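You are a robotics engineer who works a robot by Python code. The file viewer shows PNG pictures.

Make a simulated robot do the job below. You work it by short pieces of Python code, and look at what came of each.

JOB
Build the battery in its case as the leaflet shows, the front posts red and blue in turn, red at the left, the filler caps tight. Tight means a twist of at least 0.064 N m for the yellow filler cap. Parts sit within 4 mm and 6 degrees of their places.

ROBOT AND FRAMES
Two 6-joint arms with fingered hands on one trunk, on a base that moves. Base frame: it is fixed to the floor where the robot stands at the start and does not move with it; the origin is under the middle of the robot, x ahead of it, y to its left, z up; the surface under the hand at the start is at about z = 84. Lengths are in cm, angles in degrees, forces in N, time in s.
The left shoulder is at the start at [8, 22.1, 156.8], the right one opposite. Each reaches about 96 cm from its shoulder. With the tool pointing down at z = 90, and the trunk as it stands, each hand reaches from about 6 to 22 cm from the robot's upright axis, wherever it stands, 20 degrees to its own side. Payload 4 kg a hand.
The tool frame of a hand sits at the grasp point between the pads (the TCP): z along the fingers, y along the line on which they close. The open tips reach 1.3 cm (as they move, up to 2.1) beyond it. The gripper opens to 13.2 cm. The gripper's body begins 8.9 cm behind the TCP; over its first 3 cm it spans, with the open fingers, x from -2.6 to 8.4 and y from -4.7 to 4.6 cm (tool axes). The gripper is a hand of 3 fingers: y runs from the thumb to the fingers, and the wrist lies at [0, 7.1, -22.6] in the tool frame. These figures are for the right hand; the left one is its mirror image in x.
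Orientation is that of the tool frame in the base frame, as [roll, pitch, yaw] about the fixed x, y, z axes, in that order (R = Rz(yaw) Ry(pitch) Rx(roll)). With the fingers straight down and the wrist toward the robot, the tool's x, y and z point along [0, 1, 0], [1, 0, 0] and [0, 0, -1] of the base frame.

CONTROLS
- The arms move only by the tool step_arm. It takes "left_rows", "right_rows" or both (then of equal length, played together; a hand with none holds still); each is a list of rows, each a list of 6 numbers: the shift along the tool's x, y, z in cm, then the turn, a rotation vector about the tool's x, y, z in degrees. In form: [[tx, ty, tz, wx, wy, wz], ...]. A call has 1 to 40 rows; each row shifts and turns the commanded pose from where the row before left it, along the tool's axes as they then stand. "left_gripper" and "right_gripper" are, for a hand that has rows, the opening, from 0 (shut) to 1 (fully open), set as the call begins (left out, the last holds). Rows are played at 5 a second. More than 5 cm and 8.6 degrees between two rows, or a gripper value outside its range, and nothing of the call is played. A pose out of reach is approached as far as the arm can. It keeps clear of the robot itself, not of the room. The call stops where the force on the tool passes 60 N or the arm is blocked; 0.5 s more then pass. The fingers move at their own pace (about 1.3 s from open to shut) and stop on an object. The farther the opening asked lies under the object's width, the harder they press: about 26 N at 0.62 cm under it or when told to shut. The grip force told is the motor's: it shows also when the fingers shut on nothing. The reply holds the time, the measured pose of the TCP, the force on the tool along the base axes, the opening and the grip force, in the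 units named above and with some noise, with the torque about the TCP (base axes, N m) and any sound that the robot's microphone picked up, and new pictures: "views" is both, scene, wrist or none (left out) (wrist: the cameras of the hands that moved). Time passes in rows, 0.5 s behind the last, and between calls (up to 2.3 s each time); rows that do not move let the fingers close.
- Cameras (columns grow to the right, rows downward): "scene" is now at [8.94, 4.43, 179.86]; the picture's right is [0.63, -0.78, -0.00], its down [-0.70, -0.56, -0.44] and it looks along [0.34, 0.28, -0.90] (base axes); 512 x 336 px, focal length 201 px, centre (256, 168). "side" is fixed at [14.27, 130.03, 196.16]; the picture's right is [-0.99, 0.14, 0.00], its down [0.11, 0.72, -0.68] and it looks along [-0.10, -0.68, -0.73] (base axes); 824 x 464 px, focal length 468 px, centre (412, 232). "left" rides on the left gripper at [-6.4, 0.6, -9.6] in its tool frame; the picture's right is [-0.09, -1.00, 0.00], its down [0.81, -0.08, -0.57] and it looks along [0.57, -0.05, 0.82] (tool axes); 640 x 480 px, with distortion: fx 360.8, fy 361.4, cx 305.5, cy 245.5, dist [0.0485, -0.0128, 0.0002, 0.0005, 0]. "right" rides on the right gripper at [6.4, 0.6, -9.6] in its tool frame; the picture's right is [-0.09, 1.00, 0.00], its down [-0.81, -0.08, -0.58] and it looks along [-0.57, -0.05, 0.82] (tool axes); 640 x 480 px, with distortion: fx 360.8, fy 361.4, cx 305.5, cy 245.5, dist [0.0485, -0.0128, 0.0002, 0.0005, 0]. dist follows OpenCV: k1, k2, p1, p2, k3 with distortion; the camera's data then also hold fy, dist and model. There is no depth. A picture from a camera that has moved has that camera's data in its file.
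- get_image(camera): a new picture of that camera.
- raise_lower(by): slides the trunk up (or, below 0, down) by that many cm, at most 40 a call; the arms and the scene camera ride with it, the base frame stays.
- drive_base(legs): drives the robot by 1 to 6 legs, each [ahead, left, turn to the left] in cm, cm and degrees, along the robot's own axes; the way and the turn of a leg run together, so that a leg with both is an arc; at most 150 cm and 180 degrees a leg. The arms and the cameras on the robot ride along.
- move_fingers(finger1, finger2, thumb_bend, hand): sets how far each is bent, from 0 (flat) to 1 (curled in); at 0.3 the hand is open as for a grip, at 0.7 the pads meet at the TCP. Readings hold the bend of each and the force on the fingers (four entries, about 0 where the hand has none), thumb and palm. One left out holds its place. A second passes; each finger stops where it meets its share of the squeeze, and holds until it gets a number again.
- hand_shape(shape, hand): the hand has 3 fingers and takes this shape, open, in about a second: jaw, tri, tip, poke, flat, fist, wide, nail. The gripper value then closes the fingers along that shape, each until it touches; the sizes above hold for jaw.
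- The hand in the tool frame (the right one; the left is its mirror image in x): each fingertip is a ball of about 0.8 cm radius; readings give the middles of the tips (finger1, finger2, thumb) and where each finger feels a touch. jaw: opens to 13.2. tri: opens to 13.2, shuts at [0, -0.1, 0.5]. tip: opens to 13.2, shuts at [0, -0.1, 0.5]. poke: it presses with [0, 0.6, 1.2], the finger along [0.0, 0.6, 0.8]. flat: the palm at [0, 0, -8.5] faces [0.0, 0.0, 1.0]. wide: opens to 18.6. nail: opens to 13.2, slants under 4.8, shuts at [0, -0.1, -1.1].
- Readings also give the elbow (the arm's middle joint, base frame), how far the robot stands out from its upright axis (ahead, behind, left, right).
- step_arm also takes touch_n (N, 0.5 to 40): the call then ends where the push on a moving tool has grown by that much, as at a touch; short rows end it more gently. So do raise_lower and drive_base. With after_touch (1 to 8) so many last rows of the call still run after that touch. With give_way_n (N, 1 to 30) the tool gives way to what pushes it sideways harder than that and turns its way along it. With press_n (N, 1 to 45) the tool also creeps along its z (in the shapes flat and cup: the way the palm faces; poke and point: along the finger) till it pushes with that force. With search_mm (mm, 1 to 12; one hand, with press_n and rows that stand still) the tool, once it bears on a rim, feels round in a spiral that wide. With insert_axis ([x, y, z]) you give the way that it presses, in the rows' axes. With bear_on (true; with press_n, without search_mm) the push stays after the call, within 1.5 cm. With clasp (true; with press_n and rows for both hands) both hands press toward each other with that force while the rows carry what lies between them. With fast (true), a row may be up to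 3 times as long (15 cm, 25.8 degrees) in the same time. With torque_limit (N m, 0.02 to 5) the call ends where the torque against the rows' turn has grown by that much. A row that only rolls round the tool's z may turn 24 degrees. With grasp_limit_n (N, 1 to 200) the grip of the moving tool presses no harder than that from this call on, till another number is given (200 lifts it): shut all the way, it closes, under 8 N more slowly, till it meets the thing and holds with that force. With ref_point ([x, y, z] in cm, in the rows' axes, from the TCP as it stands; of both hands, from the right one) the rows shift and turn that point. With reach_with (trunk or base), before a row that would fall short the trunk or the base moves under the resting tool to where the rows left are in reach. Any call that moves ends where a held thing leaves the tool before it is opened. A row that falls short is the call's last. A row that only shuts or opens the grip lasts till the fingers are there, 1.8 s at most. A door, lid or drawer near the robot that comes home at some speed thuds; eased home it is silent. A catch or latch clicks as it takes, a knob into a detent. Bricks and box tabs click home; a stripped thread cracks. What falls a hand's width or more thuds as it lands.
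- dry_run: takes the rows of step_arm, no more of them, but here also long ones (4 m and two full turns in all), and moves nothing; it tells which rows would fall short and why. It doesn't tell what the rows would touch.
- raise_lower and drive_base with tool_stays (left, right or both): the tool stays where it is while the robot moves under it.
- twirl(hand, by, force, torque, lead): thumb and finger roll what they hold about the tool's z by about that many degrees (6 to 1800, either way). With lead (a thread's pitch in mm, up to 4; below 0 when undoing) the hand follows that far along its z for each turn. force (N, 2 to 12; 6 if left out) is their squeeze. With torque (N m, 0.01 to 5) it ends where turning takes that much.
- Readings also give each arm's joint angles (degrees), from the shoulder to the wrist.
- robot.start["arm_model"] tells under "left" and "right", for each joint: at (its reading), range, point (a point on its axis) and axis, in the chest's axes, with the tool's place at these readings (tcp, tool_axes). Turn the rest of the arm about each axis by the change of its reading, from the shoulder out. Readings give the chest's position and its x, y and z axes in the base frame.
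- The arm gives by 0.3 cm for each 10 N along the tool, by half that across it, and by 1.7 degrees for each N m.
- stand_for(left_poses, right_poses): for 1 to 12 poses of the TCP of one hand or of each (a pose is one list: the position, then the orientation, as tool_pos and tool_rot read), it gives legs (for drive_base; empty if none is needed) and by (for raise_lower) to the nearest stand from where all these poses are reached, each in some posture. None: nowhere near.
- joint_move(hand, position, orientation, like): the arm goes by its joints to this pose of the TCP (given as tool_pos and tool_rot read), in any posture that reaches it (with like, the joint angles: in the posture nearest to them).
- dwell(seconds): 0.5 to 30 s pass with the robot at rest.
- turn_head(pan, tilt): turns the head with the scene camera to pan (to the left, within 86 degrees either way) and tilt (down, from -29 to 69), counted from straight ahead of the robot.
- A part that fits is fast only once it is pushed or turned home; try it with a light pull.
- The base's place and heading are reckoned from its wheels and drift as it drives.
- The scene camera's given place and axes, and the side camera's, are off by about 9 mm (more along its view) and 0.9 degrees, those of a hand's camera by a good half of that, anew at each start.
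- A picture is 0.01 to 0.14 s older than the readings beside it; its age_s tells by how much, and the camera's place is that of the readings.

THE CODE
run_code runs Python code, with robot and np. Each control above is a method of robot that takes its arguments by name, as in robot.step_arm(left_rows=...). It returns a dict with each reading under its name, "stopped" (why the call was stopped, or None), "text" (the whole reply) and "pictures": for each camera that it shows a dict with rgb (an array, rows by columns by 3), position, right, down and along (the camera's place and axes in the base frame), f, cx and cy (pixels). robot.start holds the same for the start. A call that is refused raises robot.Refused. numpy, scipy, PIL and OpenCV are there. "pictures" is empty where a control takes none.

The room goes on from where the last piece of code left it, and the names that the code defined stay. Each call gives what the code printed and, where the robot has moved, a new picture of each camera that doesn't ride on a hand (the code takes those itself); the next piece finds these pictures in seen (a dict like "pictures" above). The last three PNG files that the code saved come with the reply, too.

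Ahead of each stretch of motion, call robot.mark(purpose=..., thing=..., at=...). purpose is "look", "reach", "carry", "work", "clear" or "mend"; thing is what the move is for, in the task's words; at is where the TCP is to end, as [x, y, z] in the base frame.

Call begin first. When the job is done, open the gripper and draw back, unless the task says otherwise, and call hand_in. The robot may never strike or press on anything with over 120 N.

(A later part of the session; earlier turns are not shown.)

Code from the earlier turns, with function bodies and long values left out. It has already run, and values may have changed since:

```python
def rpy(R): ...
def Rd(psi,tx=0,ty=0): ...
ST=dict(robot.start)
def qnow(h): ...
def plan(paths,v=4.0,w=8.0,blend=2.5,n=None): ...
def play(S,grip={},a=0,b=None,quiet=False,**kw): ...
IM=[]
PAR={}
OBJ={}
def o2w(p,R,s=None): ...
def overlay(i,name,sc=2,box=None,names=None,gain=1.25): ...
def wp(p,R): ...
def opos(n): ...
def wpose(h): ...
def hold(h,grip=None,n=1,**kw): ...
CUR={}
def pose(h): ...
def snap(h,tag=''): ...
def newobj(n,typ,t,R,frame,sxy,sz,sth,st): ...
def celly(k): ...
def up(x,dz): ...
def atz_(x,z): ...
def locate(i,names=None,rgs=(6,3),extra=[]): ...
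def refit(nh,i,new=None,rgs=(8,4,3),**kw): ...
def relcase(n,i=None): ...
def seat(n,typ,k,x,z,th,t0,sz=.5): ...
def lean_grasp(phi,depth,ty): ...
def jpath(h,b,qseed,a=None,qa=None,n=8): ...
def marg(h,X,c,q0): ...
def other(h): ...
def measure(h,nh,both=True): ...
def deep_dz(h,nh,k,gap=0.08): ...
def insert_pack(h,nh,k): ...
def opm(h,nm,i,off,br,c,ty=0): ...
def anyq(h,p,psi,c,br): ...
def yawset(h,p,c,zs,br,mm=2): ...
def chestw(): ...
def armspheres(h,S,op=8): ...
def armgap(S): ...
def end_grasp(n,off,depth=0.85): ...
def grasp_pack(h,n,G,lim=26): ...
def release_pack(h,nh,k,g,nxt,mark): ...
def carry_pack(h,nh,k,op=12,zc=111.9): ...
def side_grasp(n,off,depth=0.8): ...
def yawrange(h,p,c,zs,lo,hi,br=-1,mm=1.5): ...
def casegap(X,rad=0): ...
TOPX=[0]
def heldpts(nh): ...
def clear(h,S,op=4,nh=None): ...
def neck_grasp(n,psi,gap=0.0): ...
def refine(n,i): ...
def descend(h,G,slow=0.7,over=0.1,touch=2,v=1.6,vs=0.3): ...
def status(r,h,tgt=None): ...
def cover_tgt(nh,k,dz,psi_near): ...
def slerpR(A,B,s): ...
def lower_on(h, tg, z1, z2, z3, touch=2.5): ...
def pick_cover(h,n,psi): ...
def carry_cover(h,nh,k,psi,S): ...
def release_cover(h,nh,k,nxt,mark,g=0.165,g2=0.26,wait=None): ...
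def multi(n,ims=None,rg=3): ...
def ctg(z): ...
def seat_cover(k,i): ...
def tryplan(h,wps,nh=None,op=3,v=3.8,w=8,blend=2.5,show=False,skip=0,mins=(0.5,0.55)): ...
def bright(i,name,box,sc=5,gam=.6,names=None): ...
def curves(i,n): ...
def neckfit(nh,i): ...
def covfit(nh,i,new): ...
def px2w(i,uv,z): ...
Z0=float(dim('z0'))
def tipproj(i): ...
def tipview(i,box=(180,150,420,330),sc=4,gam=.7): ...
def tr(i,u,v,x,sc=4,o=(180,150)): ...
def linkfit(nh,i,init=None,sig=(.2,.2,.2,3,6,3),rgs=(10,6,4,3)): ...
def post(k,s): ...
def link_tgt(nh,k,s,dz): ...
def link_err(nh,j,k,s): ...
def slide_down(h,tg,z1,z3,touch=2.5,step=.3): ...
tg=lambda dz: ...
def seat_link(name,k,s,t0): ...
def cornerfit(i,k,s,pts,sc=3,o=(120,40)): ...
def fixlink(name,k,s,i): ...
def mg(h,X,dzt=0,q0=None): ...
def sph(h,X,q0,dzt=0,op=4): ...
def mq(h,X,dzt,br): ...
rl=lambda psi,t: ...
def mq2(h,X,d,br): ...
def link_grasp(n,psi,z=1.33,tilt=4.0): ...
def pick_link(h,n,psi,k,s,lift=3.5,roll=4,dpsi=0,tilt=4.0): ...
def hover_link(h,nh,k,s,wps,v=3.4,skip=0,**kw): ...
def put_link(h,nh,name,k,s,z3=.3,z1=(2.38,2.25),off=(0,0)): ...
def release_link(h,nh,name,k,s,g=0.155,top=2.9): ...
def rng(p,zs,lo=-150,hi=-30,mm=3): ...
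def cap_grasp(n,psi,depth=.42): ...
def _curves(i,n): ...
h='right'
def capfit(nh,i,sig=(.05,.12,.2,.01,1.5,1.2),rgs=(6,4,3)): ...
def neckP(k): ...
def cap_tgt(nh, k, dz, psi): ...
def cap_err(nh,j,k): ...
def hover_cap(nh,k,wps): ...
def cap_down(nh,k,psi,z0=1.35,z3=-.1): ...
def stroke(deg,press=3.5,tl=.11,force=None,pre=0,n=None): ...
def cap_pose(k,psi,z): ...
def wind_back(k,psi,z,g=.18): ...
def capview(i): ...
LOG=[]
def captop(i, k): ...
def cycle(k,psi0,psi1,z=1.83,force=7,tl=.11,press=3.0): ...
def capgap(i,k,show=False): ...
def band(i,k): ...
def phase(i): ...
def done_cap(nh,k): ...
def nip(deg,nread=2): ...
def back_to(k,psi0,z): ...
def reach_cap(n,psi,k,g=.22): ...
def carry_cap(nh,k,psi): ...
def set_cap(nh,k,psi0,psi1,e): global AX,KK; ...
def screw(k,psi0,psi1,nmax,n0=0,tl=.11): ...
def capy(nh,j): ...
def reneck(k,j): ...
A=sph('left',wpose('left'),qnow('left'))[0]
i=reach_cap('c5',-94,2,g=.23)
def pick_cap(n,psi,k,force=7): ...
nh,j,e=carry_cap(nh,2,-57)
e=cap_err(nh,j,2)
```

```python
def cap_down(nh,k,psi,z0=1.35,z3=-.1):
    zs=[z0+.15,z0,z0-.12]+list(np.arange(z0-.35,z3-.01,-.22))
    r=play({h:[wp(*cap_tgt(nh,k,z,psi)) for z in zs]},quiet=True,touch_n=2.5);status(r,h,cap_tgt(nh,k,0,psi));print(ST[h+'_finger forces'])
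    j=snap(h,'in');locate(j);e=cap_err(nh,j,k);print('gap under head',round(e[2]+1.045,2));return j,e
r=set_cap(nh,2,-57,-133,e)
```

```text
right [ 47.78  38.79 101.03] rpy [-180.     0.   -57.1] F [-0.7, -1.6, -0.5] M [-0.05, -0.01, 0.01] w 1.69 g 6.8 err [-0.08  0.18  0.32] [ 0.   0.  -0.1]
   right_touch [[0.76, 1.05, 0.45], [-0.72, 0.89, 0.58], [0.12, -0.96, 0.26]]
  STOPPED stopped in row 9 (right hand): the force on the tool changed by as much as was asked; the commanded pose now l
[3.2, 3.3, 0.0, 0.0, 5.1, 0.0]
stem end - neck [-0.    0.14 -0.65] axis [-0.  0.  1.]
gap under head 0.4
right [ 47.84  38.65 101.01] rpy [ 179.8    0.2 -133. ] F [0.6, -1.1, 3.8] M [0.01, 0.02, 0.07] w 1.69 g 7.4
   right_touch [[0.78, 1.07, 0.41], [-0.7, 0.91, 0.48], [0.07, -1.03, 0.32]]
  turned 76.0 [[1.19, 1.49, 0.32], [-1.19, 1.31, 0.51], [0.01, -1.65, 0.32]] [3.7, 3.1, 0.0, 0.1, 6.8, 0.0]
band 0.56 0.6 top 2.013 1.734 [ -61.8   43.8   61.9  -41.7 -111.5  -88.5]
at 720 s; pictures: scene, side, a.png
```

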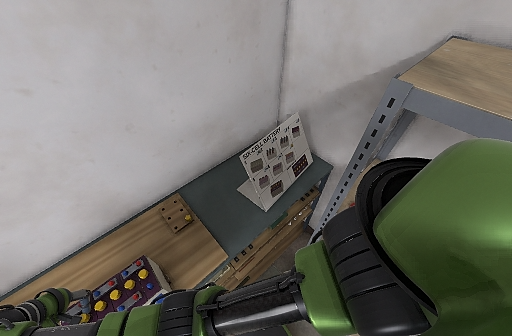

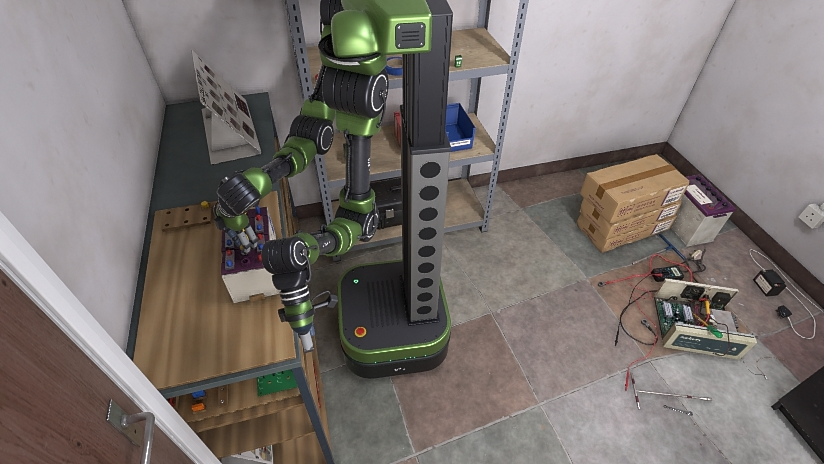

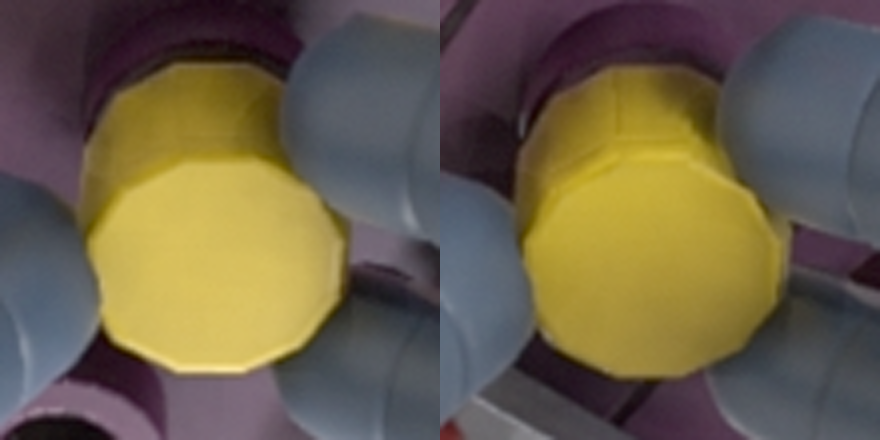

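```python
r=screw(2,-57,-133,3)
for k,j0,j in LOG[-3:]: locate(j0,rgs=(4,));print(band(j0,2),captop(j0,2),captop(j,2))
```

```text
0 open (2.59, 0.1) turned 76 F [-0.3, -1.2, 3.6] Mz -0.01 w 1.67 11.0 band 0.73 hand [-0.06  0.13  1.65] t 726.7 {} 
1 open (2.53, 0.1) turned 76 F [-1.1, 0.7, 2.9] Mz -0.02 w 1.53 11.0 band 0.83 hand [-0.13  0.05  1.68] t 733.6 {} 
2 open (2.37, 0.0) turned 76 F [-2.1, -1.4, 1.9] Mz -0.04 w 1.52 11.1 band 0.68 hand [-0.01 -0.03  1.58] t 740.8 {} 
sum 228
0.5 2.054 1.723
0.47 1.976 1.742
0.45 1.869 1.884
at 741 s; pictures: scene, side, a.png
```

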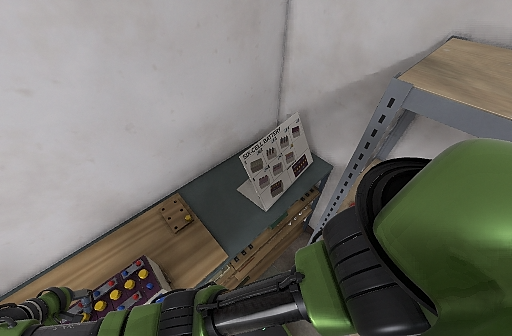

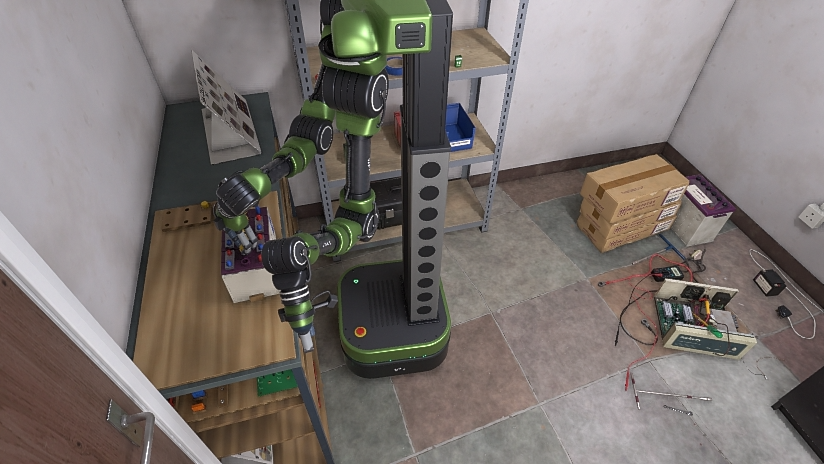

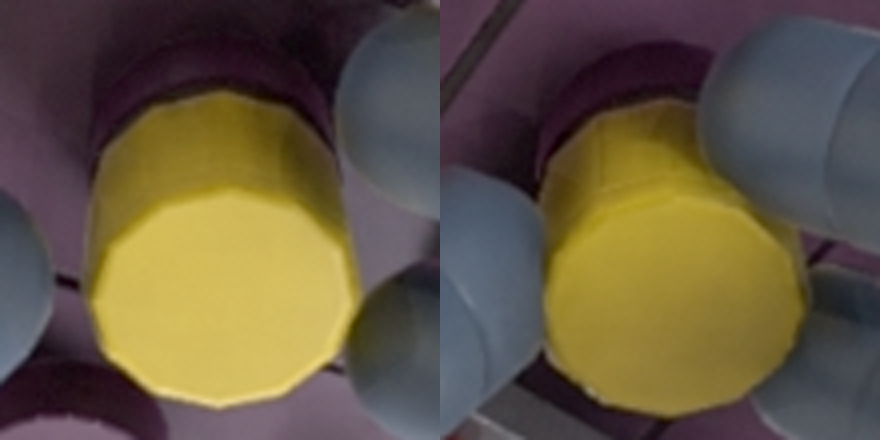

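```python
reneck(2,LOG[-1][1])
r=screw(2,-57,-133,8,3)
if r['stopped'] and rpy(wpose(h)[1])[2]>-127: m=nip(8,3)
```

```text
V2 [-0.05  5.92 12.22] [-0.7  -0.03 -0.08]
3 open (2.47, 0.1) turned 76 F [-1.3, -0.1, 2.5] Mz 0.03 w 1.54 10.2 band 0.6 hand [ 0.03 -0.01  1.65] t 747.9 {} 
4 open (2.52, 0.0) turned 76 F [-0.5, 0.8, 2.7] Mz 0.02 w 1.53 10.7 band 0.66 hand [-0.    0.07  1.55] t 754.7 {} 
5 open (2.34, 0.1) turned 76 F [0.9, 0.8, 2.8] Mz 0.03 w 1.46 10.8 band 0.54 hand [-0.16  0.03  1.51] t 761.6 {} 
6 open (2.38, 0.1) turned 76 F [-1.1, 1.2, 2.5] Mz 0.0 w 1.7 10.6 band 0.71 hand [-0.09 -0.06  1.48] t 768.7 {} 
7 open (2.35, 0.1) turned 77 F [-1.3, 0.5, 3.0] Mz 0.01 w 1.64 10.7 band 0.69 hand [-0.02 -0.05  1.51] t 775.7 {} 
8 open (2.41, 0.1) turned 53 F [0.6, 1.8, 0.8] Mz 0.05 w 1.67 10.0 band 0.6 hand [0.08 0.03 1.38] t 782.6 {} stopped in row 8 (right hand): the torque grew by the amount
sum 434
right [ 47.9   38.49 100.5 ] rpy [-179.8   -0.2 -117.5] F [-0.1, -2.2, 2.8] M [0.01, 0.03, 0.15] w 1.68 g 10.4
   right_touch [[0.74, 1.05, 0.43], [-0.78, 1.09, 0.43], [-0.03, -0.87, 0.29]]
  turned 7.4 [[1.22, 1.46, 0.39], [-1.29, 1.47, 0.53], [-0.04, -1.45, 0.29]] [8.5, 5.8, 0.0, 0.0, 10.1, 0.1]
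torque [0.15, 0.11, 0.12, 0.08] 0.115 [-1.0, -1.8, 2.7]
at 786 s; pictures: scene, side, a.png
```

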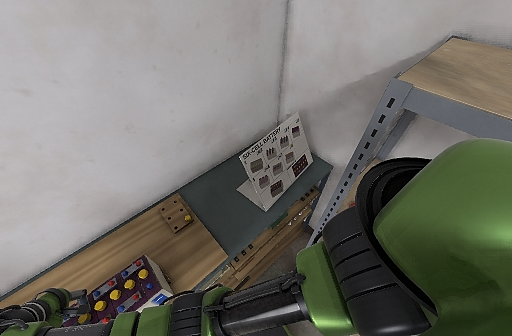

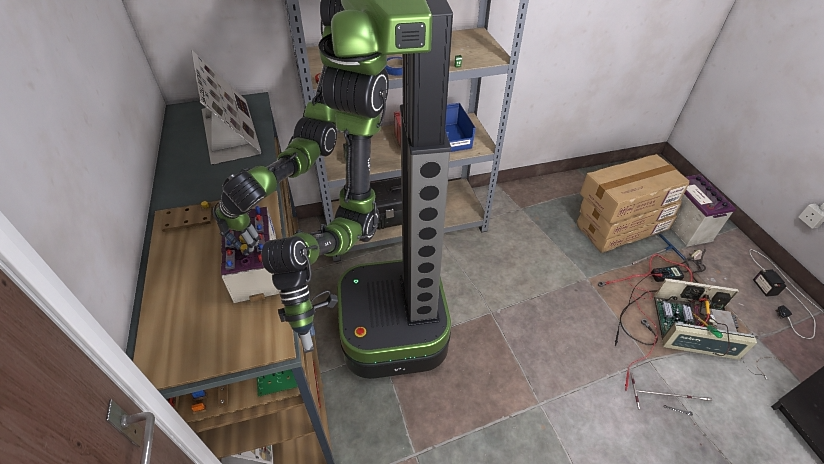

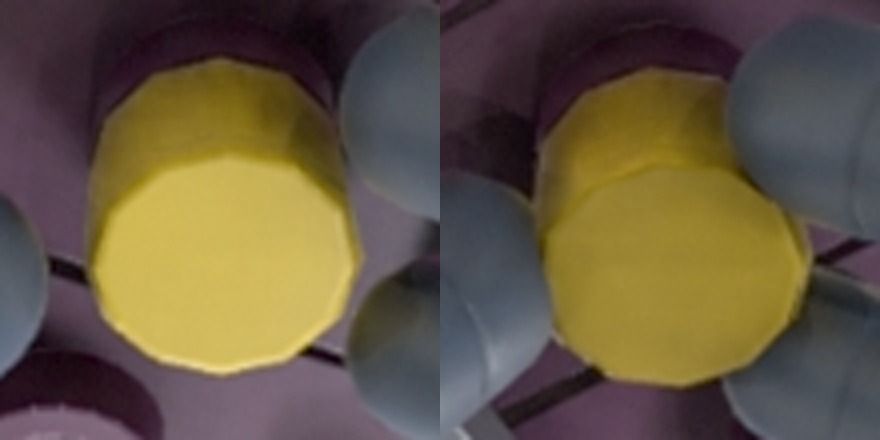

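```python
i=done_cap(nh,2);refit('Y2',i,rgs=(8,5,3));bright(i,'a.png',(120,0,520,340),sc=2.5,gam=.8)
i=reach_cap('c4',-94,1,g=.23);overlay(i,'b.png',1.5)
```

```text
right [ 47.79  38.72 103.45] rpy [-179.9   -0.2 -117.7] F [0.3, 0.5, 0.0] M [-0.03, 0.0, 0.0] w 2.63 g 0.0
top over neck 1.386
OY2 [47.66 38.54 98.15  0.    0.05  0.02] +- [0.02 0.03 0.07 0.01 0.49 0.47]
13 rows margin 9.1 wall 13.7 q [ -19.   19.   85.  -16.  -67. -155.] case gap (hand, part) -0.0 None arms 12.4 19.1
Traceback (most recent call last):
  File "code183", line 2, in <module>
    i=reach_cap('c4',-94,1,g=.23);overlay(i,'b.png',1.5)
  File "code166", line 6, in reach_cap
    S,c=tryplan(h,wr,op=3,v=4,blend=3.5,mins=(.4,0))
        ~~~~~~~^^^^^^^^^^^^^^^^^^^^^^^^^^^^^^^^^^^^^
  File "code67", line 9, in tryplan
    assert c['margin']>0 and c['wall']>0.5 and cl[0]>=mins[0] and (nh is None or cl[1]>=mins[1]) and ag[0]>2,'plan check failed'
           ^^^^^^^^^^^^^^^^^^^^^^^^^^^^^^^^^^^^^^^^^^^^^^^^^^^^^^^^^^^^^^^^^^^^^^^^^^^^^^^^^^^^^^^^^^^^^^^^^
AssertionError: plan check failed
at 788 s; pictures: scene, side, a.png
```

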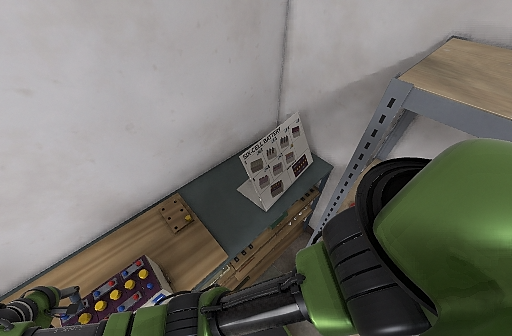

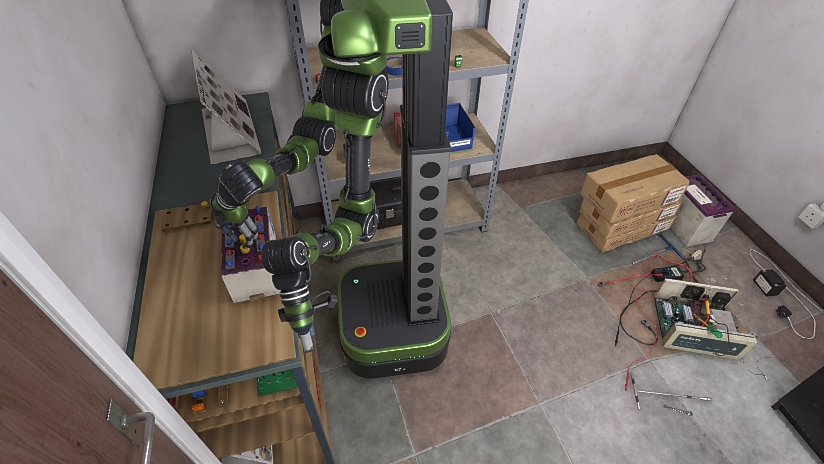

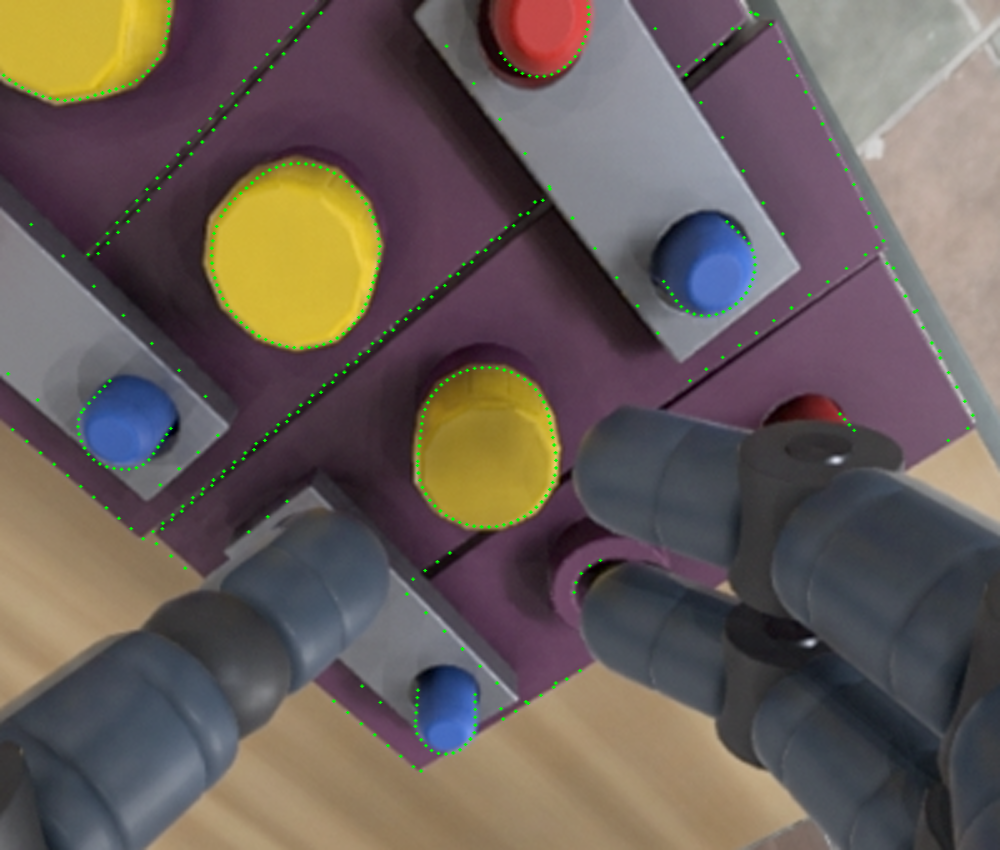

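```python
G=cap_grasp('c4',-94,depth=.52);P0=wpose(h)
wr=[(np.array([59.5,18.5,104.]),slerpR(P0[1],G[1],.6)),(G[0]+[-1.2,1.6,7],G[1]),up(G,2.4)]
S,c=tryplan(h,wr,op=3,v=4,blend=3.5,mins=(.8,0))
robot.mark(purpose='reach',thing='filler cap for cell 1',at=list(np.round(wp(*G)[0],1)))
r=play(S,{h:.23},quiet=True);status(r,h,wr[-1])
i=snap(h,'overc4');locate(i,rgs=(10,6,3));refine('c4',i);print(wpose(h)[0],opos('c4')[0]);overlay(i,'b.png',1.5)
```

```text
14 rows margin 8.7 wall 13.4 q [ -19.   20.   84.  -16.  -67. -155.] case gap (hand, part) 1.5 None arms 12.2 19.3
right [67.62  4.14 90.03] rpy [179.8   0.1 -94.3] F [-0.8, 0.1, 0.5] M [-0.01, -0.03, -0.03] w 3.18 g 0.1 err [-0.15 -0.17 -0.01] [ 0.1  0.2 -0.3]
Oc4 [67.57  4.33 -0.   -0.    0.   -0.  ] +- [0.   0.   0.   0.   0.01 0.01]
I248 [-0.05 -0.08 -0.09 -0.    0.    0.  ] +- [0.01 0.03 0.06 0.08 0.08 0.08]
[67.57  4.05 89.94] [67.57  4.33 85.22]
at 791 s; pictures: scene, side, b.png
```

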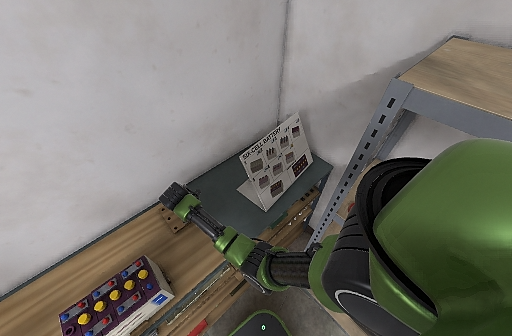

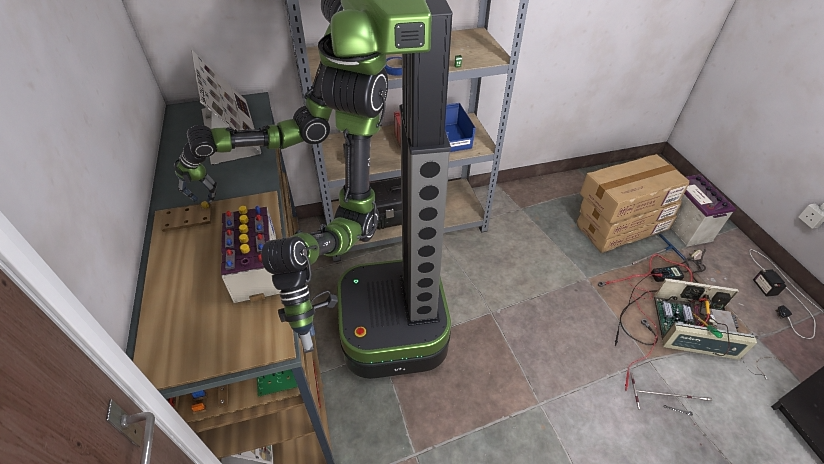

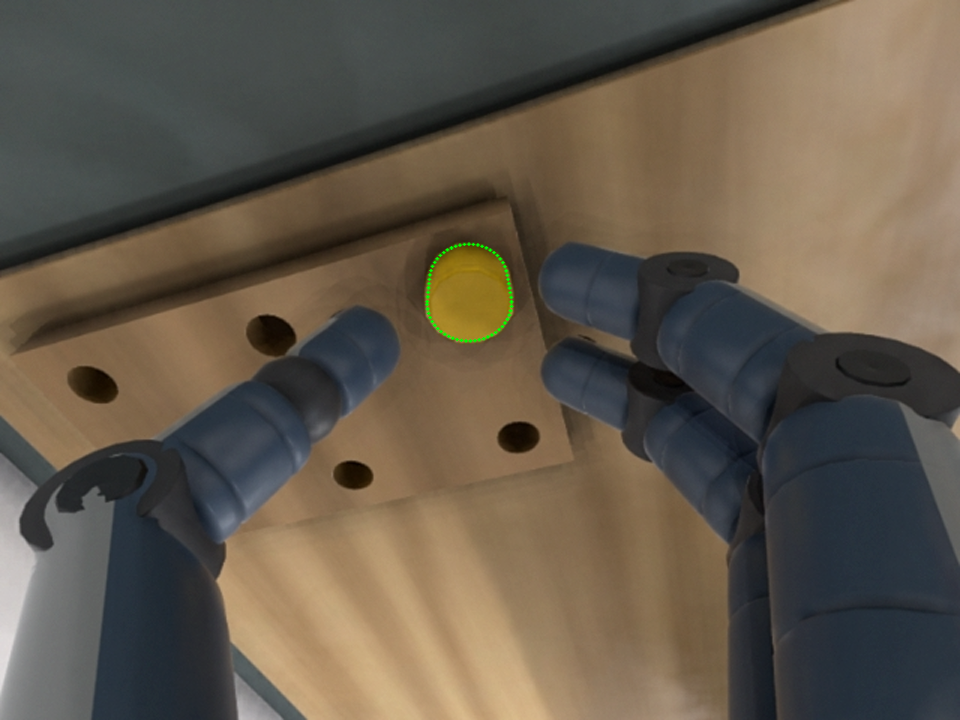

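```python
def carry_cap(nh,k,psi):
    T=cap_tgt(nh,k,1.7,psi);P0=wpose(h)
    wps=[up(P0,2.2),(P0[0]+[-1.5,2.2,7.5],slerpR(P0[1],T[1],.08)),(np.array([60,20.5,104.6]),slerpR(P0[1],T[1],.45)),(T[0]+[1.0,-1.0,2.2],T[1]),T]
    TOPX[0]=3.4;S,c=tryplan(h,wps[:-1],nh,op=1.6,v=3.8,w=7.5,blend=2.5,mins=(.5,.3));TOPX[0]=1.7
    S,c=tryplan(h,wps,nh,op=1.6,v=3.8,w=7.5,blend=2.5,mins=(.3,.2));TOPX[0]=3.4
    S[h]=[wp(*up(P0,.35))]+S[h]
    r=play(S,quiet=True);status(r,h,wps[-1])
    j=snap(h,'held');nh=capy(nh,j);locate(j);e=cap_err(nh,j,k);return nh,j,e
nh,j=pick_cap('c4',-94,1);bright(j,'b.png',(200,130,420,320),sc=4,gam=.7,names=[nh])
nh,j,e=carry_cap(nh,1,-57);reneck(1,j);e=cap_err(nh,j,1);bright(j,'a.png',(100,60,520,380),sc=2.5,gam=.6)
```

```text
right [67.77  4.3  87.73] rpy [-180.    -0.2  -93.7] F [-0.5, -0.6, -0.1] M [0.04, 0.01, 0.0] w 3.18 g 0.0 err [ 0.   -0.01  0.07] [-0.2 -0.   0.3]
right [67.79  4.3  87.73] rpy [-179.9   -0.1  -93.7] F [0.6, -0.8, 0.2] M [-0.01, -0.04, 0.0] w 1.57 g 5.5
   right_mean force [0.17, -0.04, 0.21]
   right_touch [[0.82, 1.13, 0.58], [-0.7, 1.03, 0.55], [0.1, -0.98, 0.38]]
[[1.16, 1.57, 0.53], [-1.14, 1.49, 0.45], [-0.02, -1.58, 0.41]] [1.6, 2.7, 0.0, 0.0, 4.4, 0.0]
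tcp z 87.66
cap in hand [-0.01 -0.24 -2.44]
15 rows margin 12.5 wall 13.6 q [ -59.   37.   80.  -17.  -81. -156.] case gap (hand, part) 2.6 1.4 arms 14.6 19.5
16 rows margin 12.5 wall 13.6 q [ -60.   36.   78.  -18.  -78. -154.] case gap (hand, part) 1.8 0.9 arms 12.5 19.4
right [ 47.78  42.75 102.29] rpy [-180.    -0.2  -57.1] F [0.2, 0.1, 0.1] M [0.0, 0.0, 0.04] w 1.51 g 7.3 err [ 0.22  0.17 -0.03] [-0.1 -0.1 -0.1]
   right_touch [[0.83, 0.98, 0.56], [-0.67, 0.95, 0.56], [0.15, -0.96, 0.41]]
cap in hand [-0.01 -0.23 -2.44]
stem end - neck [0.31 0.03 0.74] axis [-0.  0.  1.]
V1 [ 0.09  9.87 12.26] [ 0.06 -0.32 -0.03]
stem end - neck [0.3  0.02 0.74] axis [-0.  0.  1.]
at 798 s; pictures: scene, side, b.png, a.png
```

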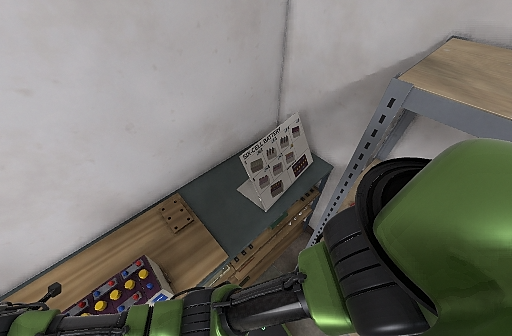

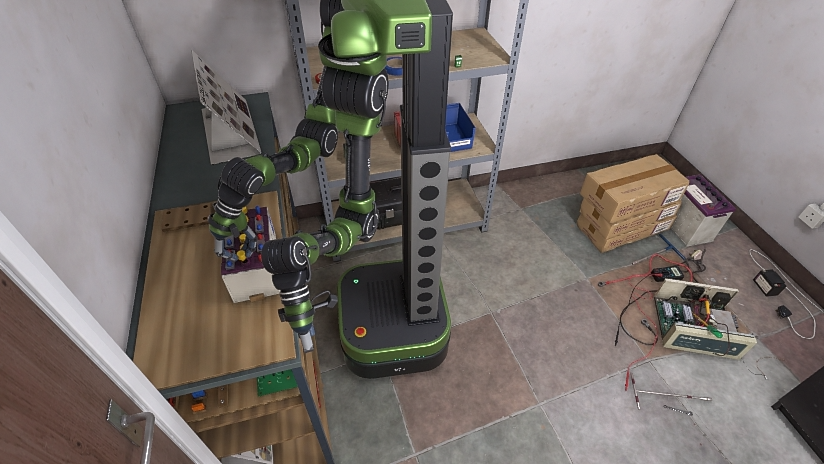

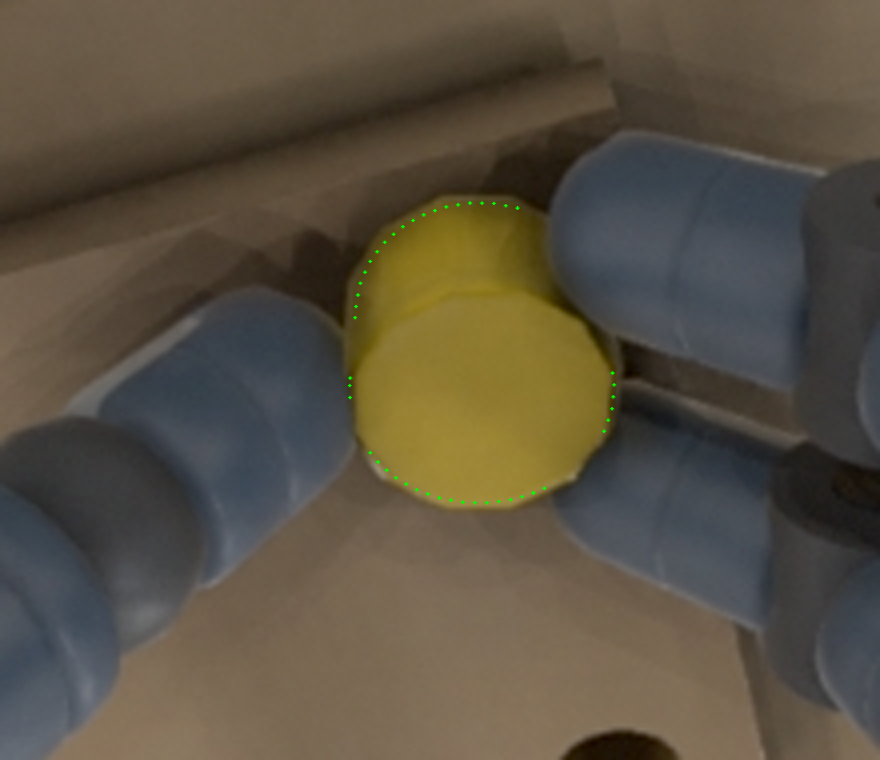

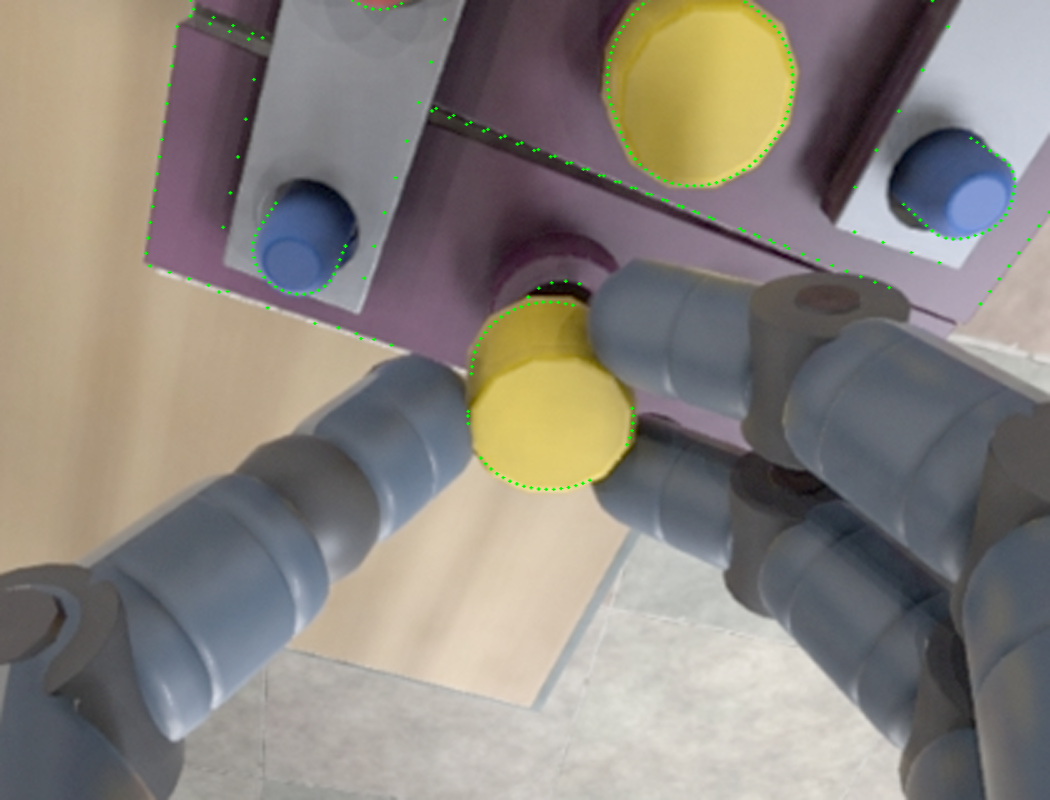

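```python
r=set_cap(nh,1,-57,-134,e)
```

```text
right [ 47.48  42.64 100.9 ] rpy [-180.    -0.1  -57.2] F [-0.2, -0.3, 1.0] M [0.02, 0.03, 0.0] w 1.53 g 7.1 err [-0.09  0.05  0.28] [-0.1 -0.1 -0.2]
   right_touch [[0.82, 1.02, 0.4], [-0.74, 1.12, 0.54], [0.04, -0.89, 0.41]]
  STOPPED stopped in row 9 (right hand): the force on the tool changed by as much as was asked; the commanded pose now l
[3.4, 3.7, 0.1, 0.1, 6.0, 0.1]
stem end - neck [ 0.02  0.06 -0.73] axis [-0.  0.  1.]
gap under head 0.31
right [ 47.39  42.51 100.86] rpy [ 179.8    0.3 -133.9] F [0.6, 0.3, 2.5] M [0.02, -0.05, 0.02] w 1.53 g 7.1
   right_touch [[0.77, 1.12, 0.45], [-0.69, 1.0, 0.51], [0.11, -0.93, 0.47]]
  turned 76.8 [[1.19, 1.48, 0.36], [-1.14, 1.49, 0.45], [-0.02, -1.58, 0.41]] [4.1, 3.8, 0.1, 0.0, 6.7, 0.1]
band 0.59 0.71 top 1.84 1.666 [ -63.6   51.    48.   -39.9 -108.1  -81.5]
at 803 s; pictures: scene, side, a.png
```

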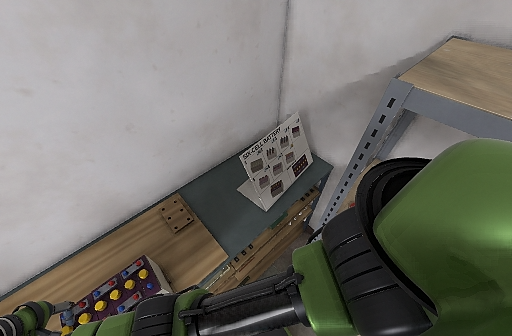

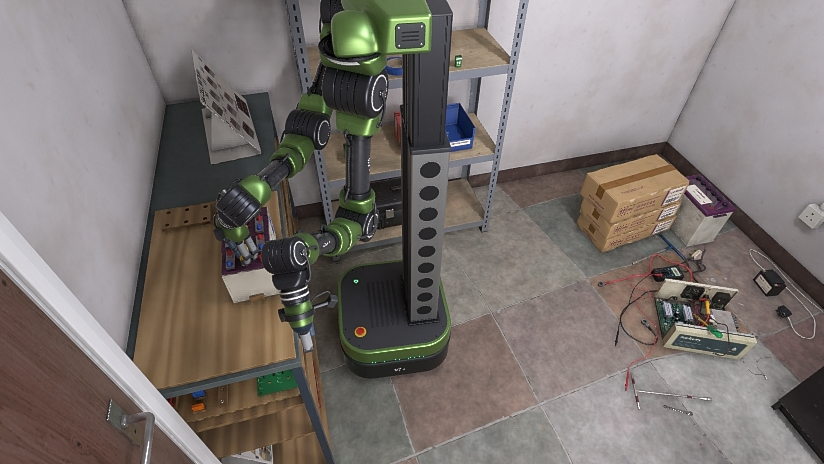

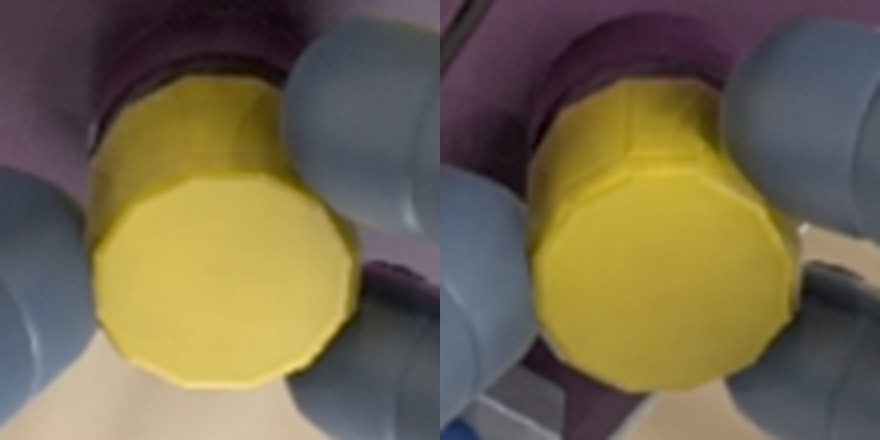

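```python
r=screw(1,-57,-134,3)
for k,j0,j in LOG[-3:]: locate(j0,rgs=(4,));print(band(j0,1),captop(j0,1),captop(j,1))
```

```text
0 open (2.47, 0.1) turned 77 F [-1.8, 0.1, 3.1] Mz 0.0 w 1.48 10.4 band 0.78 hand [-0.02 -0.05  1.66] t 810.3 {} 
1 open (2.5, 0.1) turned 77 F [-1.0, 1.9, 3.1] Mz 0.02 w 1.71 10.0 band 0.78 hand [-0.14  0.05  1.67] t 818.5 {} 
2 open (2.45, 0.1) turned 77 F [-0.6, 0.9, 2.8] Mz -0.01 w 1.6 10.2 band 0.71 hand [-0.09 -0.02  1.6 ] t 825.8 {} 
sum 231
0.49 1.951 1.83
0.49 1.829 1.674
0.51 1.719 1.58
at 826 s; pictures: scene, side, a.png
```

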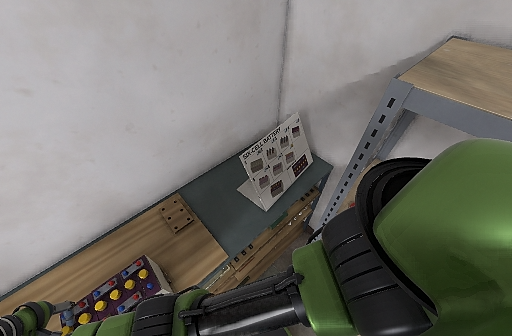

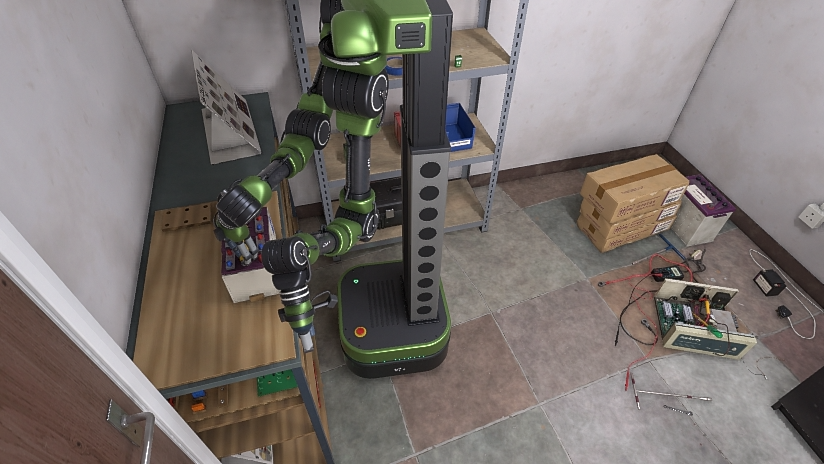

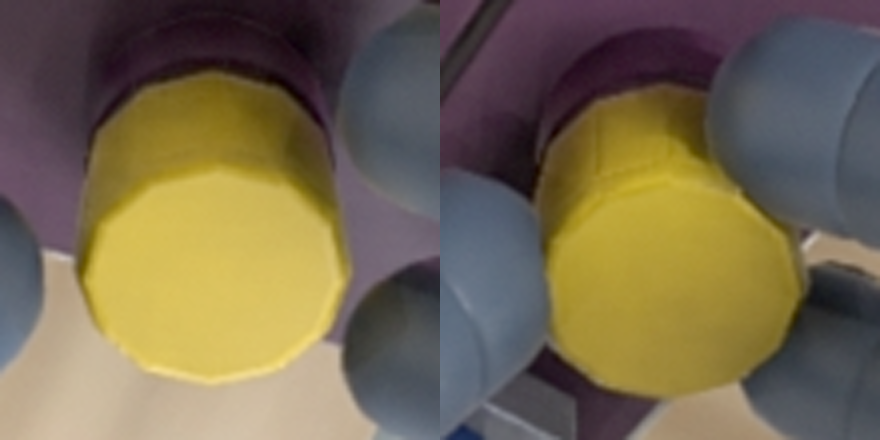

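```python
r=screw(1,-57,-134,7,3)
if r['stopped'] and rpy(wpose(h)[1])[2]>-127: m=nip(8,3)
```

```text
3 open (2.56, 0.0) turned 78 F [-1.2, 1.2, 4.2] Mz 0.01 w 1.72 10.9 band 0.84 hand [-0.16 -0.02  1.52] t 833.4 {} 
4 open (2.47, 0.1) turned 77 F [-1.8, -0.1, 3.2] Mz 0.02 w 1.54 10.2 band 0.6 hand [-0.02 -0.01  1.69] t 840.7 {} 
5 open (2.51, 0.0) turned 76 F [-2.4, 0.7, 2.1] Mz 0.0 w 1.53 10.5 band 0.6 hand [-0.01  0.    1.61] t 848.0 {} 
6 open (2.3, 0.1) turned 77 F [0.6, 0.9, 4.0] Mz 0.03 w 1.5 10.6 band 0.53 hand [-0.   -0.02  1.6 ] t 855.1 {} 
7 open (2.39, 0.1) turned 77 F [1.1, 0.5, 3.8] Mz 0.0 w 1.43 10.4 band 0.51 hand [-0.1   0.02  1.6 ] t 862.4 {} 
8 open (2.39, 0.1) turned 46 F [-1.2, -1.6, 1.5] Mz 0.03 w 1.6 10.2 band 0.6 hand [0.02 0.11 1.53] t 869.0 {} stopped in row 8 (right hand): the torque grew by the amount
sum 431
right [ 47.55  42.58 100.56] rpy [ 179.5   -0.3 -111.4] F [0.5, -1.1, 3.1] M [-0.02, -0.01, 0.15] w 1.61 g 10.3
   right_touch [[0.78, 0.94, 0.47], [-0.85, 1.17, 0.47], [-0.08, -0.94, 0.33]]
  turned 7.9 [[1.15, 1.38, 0.51], [-1.23, 1.55, 0.51], [-0.04, -1.51, 0.28]] [8.7, 5.6, 0.0, 0.1, 11.0, 0.0]
torque [0.15, 0.14, 0.15, 0.15] 0.148 [0.8, -0.6, 2.3]
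at 872 s; pictures: scene, side, a.png
```

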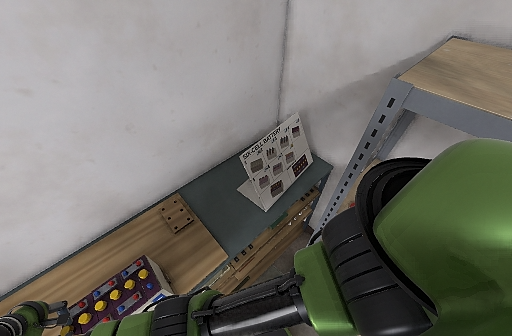

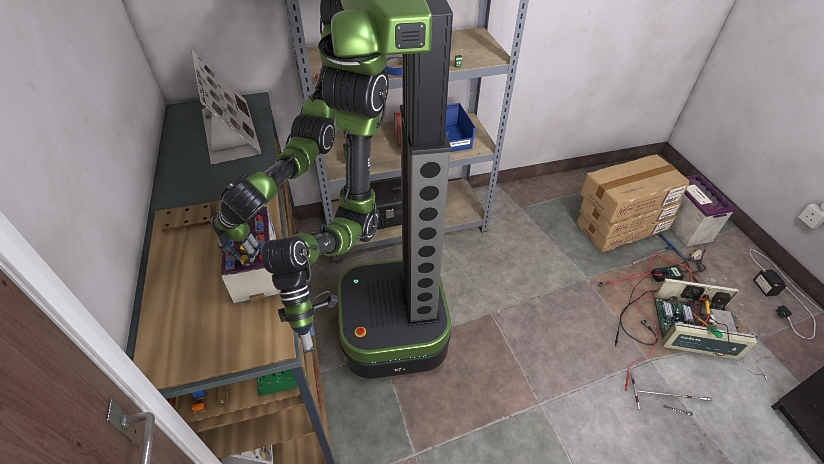

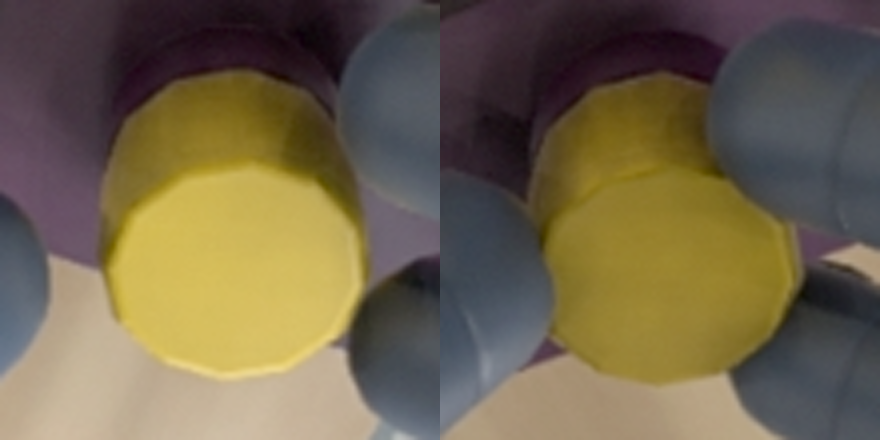

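```python
import inspect
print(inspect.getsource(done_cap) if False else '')
i=done_cap(nh,1)
bright(i,'a.png')
print(wpose('right'))
```

```text
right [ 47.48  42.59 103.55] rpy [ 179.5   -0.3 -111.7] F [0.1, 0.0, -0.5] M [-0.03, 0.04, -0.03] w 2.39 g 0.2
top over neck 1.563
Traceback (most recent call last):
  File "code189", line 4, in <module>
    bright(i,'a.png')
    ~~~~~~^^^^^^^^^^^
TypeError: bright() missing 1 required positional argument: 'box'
at 874 s; pictures: scene, side
```

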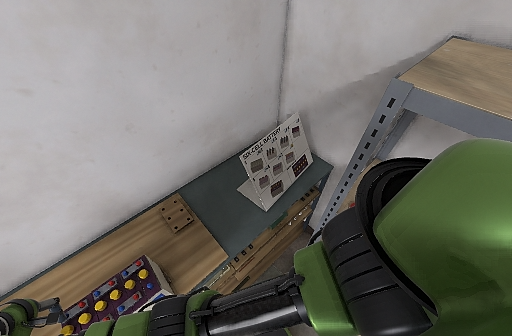

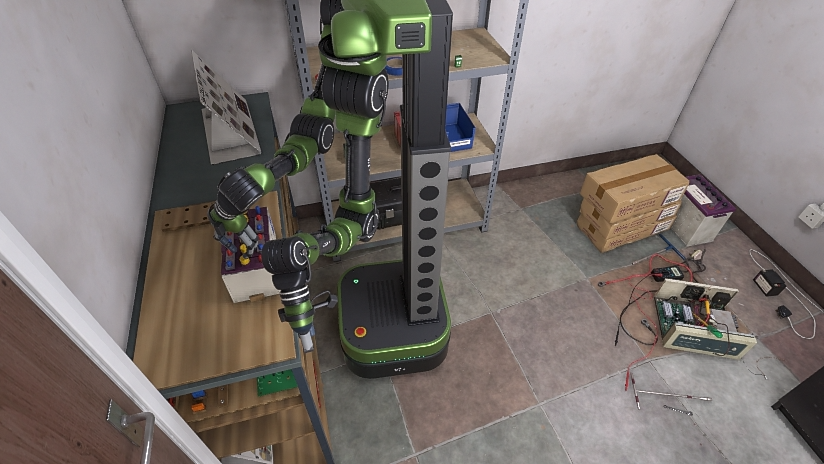

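```python
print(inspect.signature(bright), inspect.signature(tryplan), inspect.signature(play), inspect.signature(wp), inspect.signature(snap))
bright(i,'a.png',(0,0,640,480))
print(wpose('right'))
print(wpose('left'))
print(TOPX)
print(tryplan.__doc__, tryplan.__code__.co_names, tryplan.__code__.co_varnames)
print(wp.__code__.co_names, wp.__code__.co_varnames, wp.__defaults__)
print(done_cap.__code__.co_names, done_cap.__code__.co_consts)
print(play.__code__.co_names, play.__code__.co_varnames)
```

```text
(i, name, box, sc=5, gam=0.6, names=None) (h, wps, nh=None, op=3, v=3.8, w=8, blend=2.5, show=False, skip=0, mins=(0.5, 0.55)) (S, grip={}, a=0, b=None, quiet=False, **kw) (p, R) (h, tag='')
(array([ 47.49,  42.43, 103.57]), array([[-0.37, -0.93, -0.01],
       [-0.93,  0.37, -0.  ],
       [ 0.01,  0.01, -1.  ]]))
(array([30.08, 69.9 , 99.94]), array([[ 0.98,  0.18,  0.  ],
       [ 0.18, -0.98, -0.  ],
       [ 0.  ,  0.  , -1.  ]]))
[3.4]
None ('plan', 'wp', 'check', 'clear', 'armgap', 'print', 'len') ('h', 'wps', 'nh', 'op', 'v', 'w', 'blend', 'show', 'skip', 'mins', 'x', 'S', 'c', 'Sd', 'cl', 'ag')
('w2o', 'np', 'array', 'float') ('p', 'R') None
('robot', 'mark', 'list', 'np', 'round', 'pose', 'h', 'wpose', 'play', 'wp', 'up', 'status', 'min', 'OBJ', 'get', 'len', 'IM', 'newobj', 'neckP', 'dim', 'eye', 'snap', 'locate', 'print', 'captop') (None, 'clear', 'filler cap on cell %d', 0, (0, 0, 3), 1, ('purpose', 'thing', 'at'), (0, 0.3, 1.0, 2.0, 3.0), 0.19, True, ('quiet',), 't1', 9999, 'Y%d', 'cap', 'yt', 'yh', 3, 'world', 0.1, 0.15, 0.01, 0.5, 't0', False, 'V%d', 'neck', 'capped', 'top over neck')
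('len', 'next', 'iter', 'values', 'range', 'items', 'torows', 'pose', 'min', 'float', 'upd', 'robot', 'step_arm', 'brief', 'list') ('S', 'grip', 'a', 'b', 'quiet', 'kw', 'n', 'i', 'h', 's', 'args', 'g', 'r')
at 874 s; pictures: none, as the robot has not moved
```

```python
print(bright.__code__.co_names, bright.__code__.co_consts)
import os
print(os.getcwd(), [f for f in os.listdir('.') if f.startswith('a')])
print(type(IM[i]), IM[i].keys() if hasattr(IM[i],'keys') else '')
from PIL import Image
Image.fromarray(IM[i]['rgb']).save('last.png')
p0,R0=wpose('right')
wps=[(p0,R0),(p0+np.array([0,0,1.5]),R0),(np.array([46.5,28,106.0]),Rd(-105)),(np.array([45,12,105.0]),Rd(-97))]
try:
    S=tryplan('right',wps[1:],op=3)
    print(type(S))
except Exception as e:
    import traceback; traceback.print_exc()
```

```text
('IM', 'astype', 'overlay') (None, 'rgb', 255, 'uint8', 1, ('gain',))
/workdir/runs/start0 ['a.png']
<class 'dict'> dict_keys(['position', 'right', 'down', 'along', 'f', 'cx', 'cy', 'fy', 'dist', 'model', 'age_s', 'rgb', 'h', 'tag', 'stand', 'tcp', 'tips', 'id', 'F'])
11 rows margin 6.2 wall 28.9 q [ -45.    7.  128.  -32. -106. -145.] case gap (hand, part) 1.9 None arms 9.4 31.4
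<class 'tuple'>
at 874 s; pictures: last.png
```

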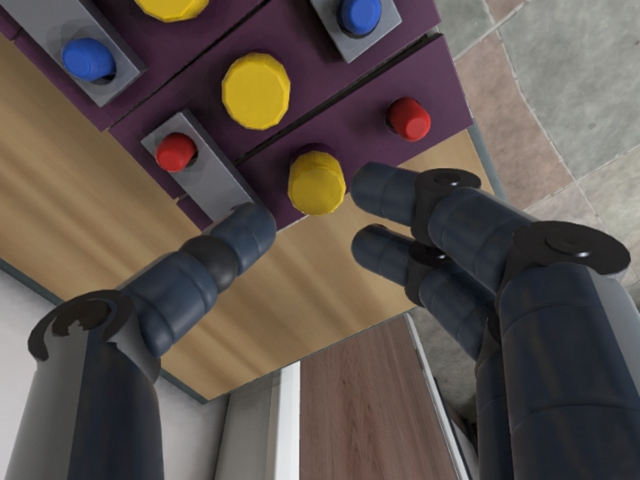

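```python
print(len(S), [type(x) for x in S])
Sx=S[0]
print(Sx.keys() if hasattr(Sx,'keys') else len(Sx))
for p,R in Sx['right']:
    print(np.round(o2w(p),1) if 'o2w' in globals() else np.round(p,1))
print(S[1] if len(S)>1 else '')
```

```text
2 [<class 'dict'>, <class 'dict'>]
dict_keys(['right'])
Traceback (most recent call last):
  File "code192", line 5, in <module>
    print(np.round(o2w(p),1) if 'o2w' in globals() else np.round(p,1))
                   ~~~^^^
TypeError: o2w() missing 1 required positional argument: 'R'
at 874 s; pictures: none, as the robot has not moved
```

```python
for p,R in Sx['right']:
    a=o2w(p,R); print(np.round(a[0],1), np.round(np.degrees(np.arctan2(a[1][1,0],a[1][0,0])),1))
print(S[1])
print(pose('right')[0])
```

```text
[ 47.4  41.8 104.7] -111.2
[ 47.3  39.2 105.3] -110.0
[ 47.   35.8 105.5] -108.5
[ 46.8  32.4 105.7] -106.9
[ 46.6  29.  105.9] -105.4
[ 46.3  25.6 105.8] -103.8
[ 46.   22.2 105.6] -102.1
[ 45.6  18.8 105.4] -100.4
[ 45.3  15.4 105.2] -98.7
[ 45.1  13.  105.1] -97.5
[ 45.  12. 105.] -97.0
{'margin': np.float64(6.2), 'dq': np.float64(9.6), 'zmin': np.float64(103.5), 'wall': np.float64(28.9), 'q': array([ -45.,    7.,  128.,  -32., -106., -145.])}
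[ 47.26  42.42 103.57]
at 874 s; pictures: none, as the robot has not moved
```

```python
robot.mark(purpose='clear',thing='battery',at=[float(x) for x in np.round(Sx['right'][-1][0],1)])
play(Sx,{'right':0.8},quiet=True)
status('right') if status.__code__.co_argcount else status()
i=snap('right','final')
Image.fromarray(IM[i]['rgb']).save('final.png')
print(wpose('right'))
```

```text
Traceback (most recent call last):
  File "code194", line 3, in <module>
    status('right') if status.__code__.co_argcount else status()
    ~~~~~~^^^^^^^^^
TypeError: status() missing 1 required positional argument: 'h'
at 877 s; pictures: scene, side
```

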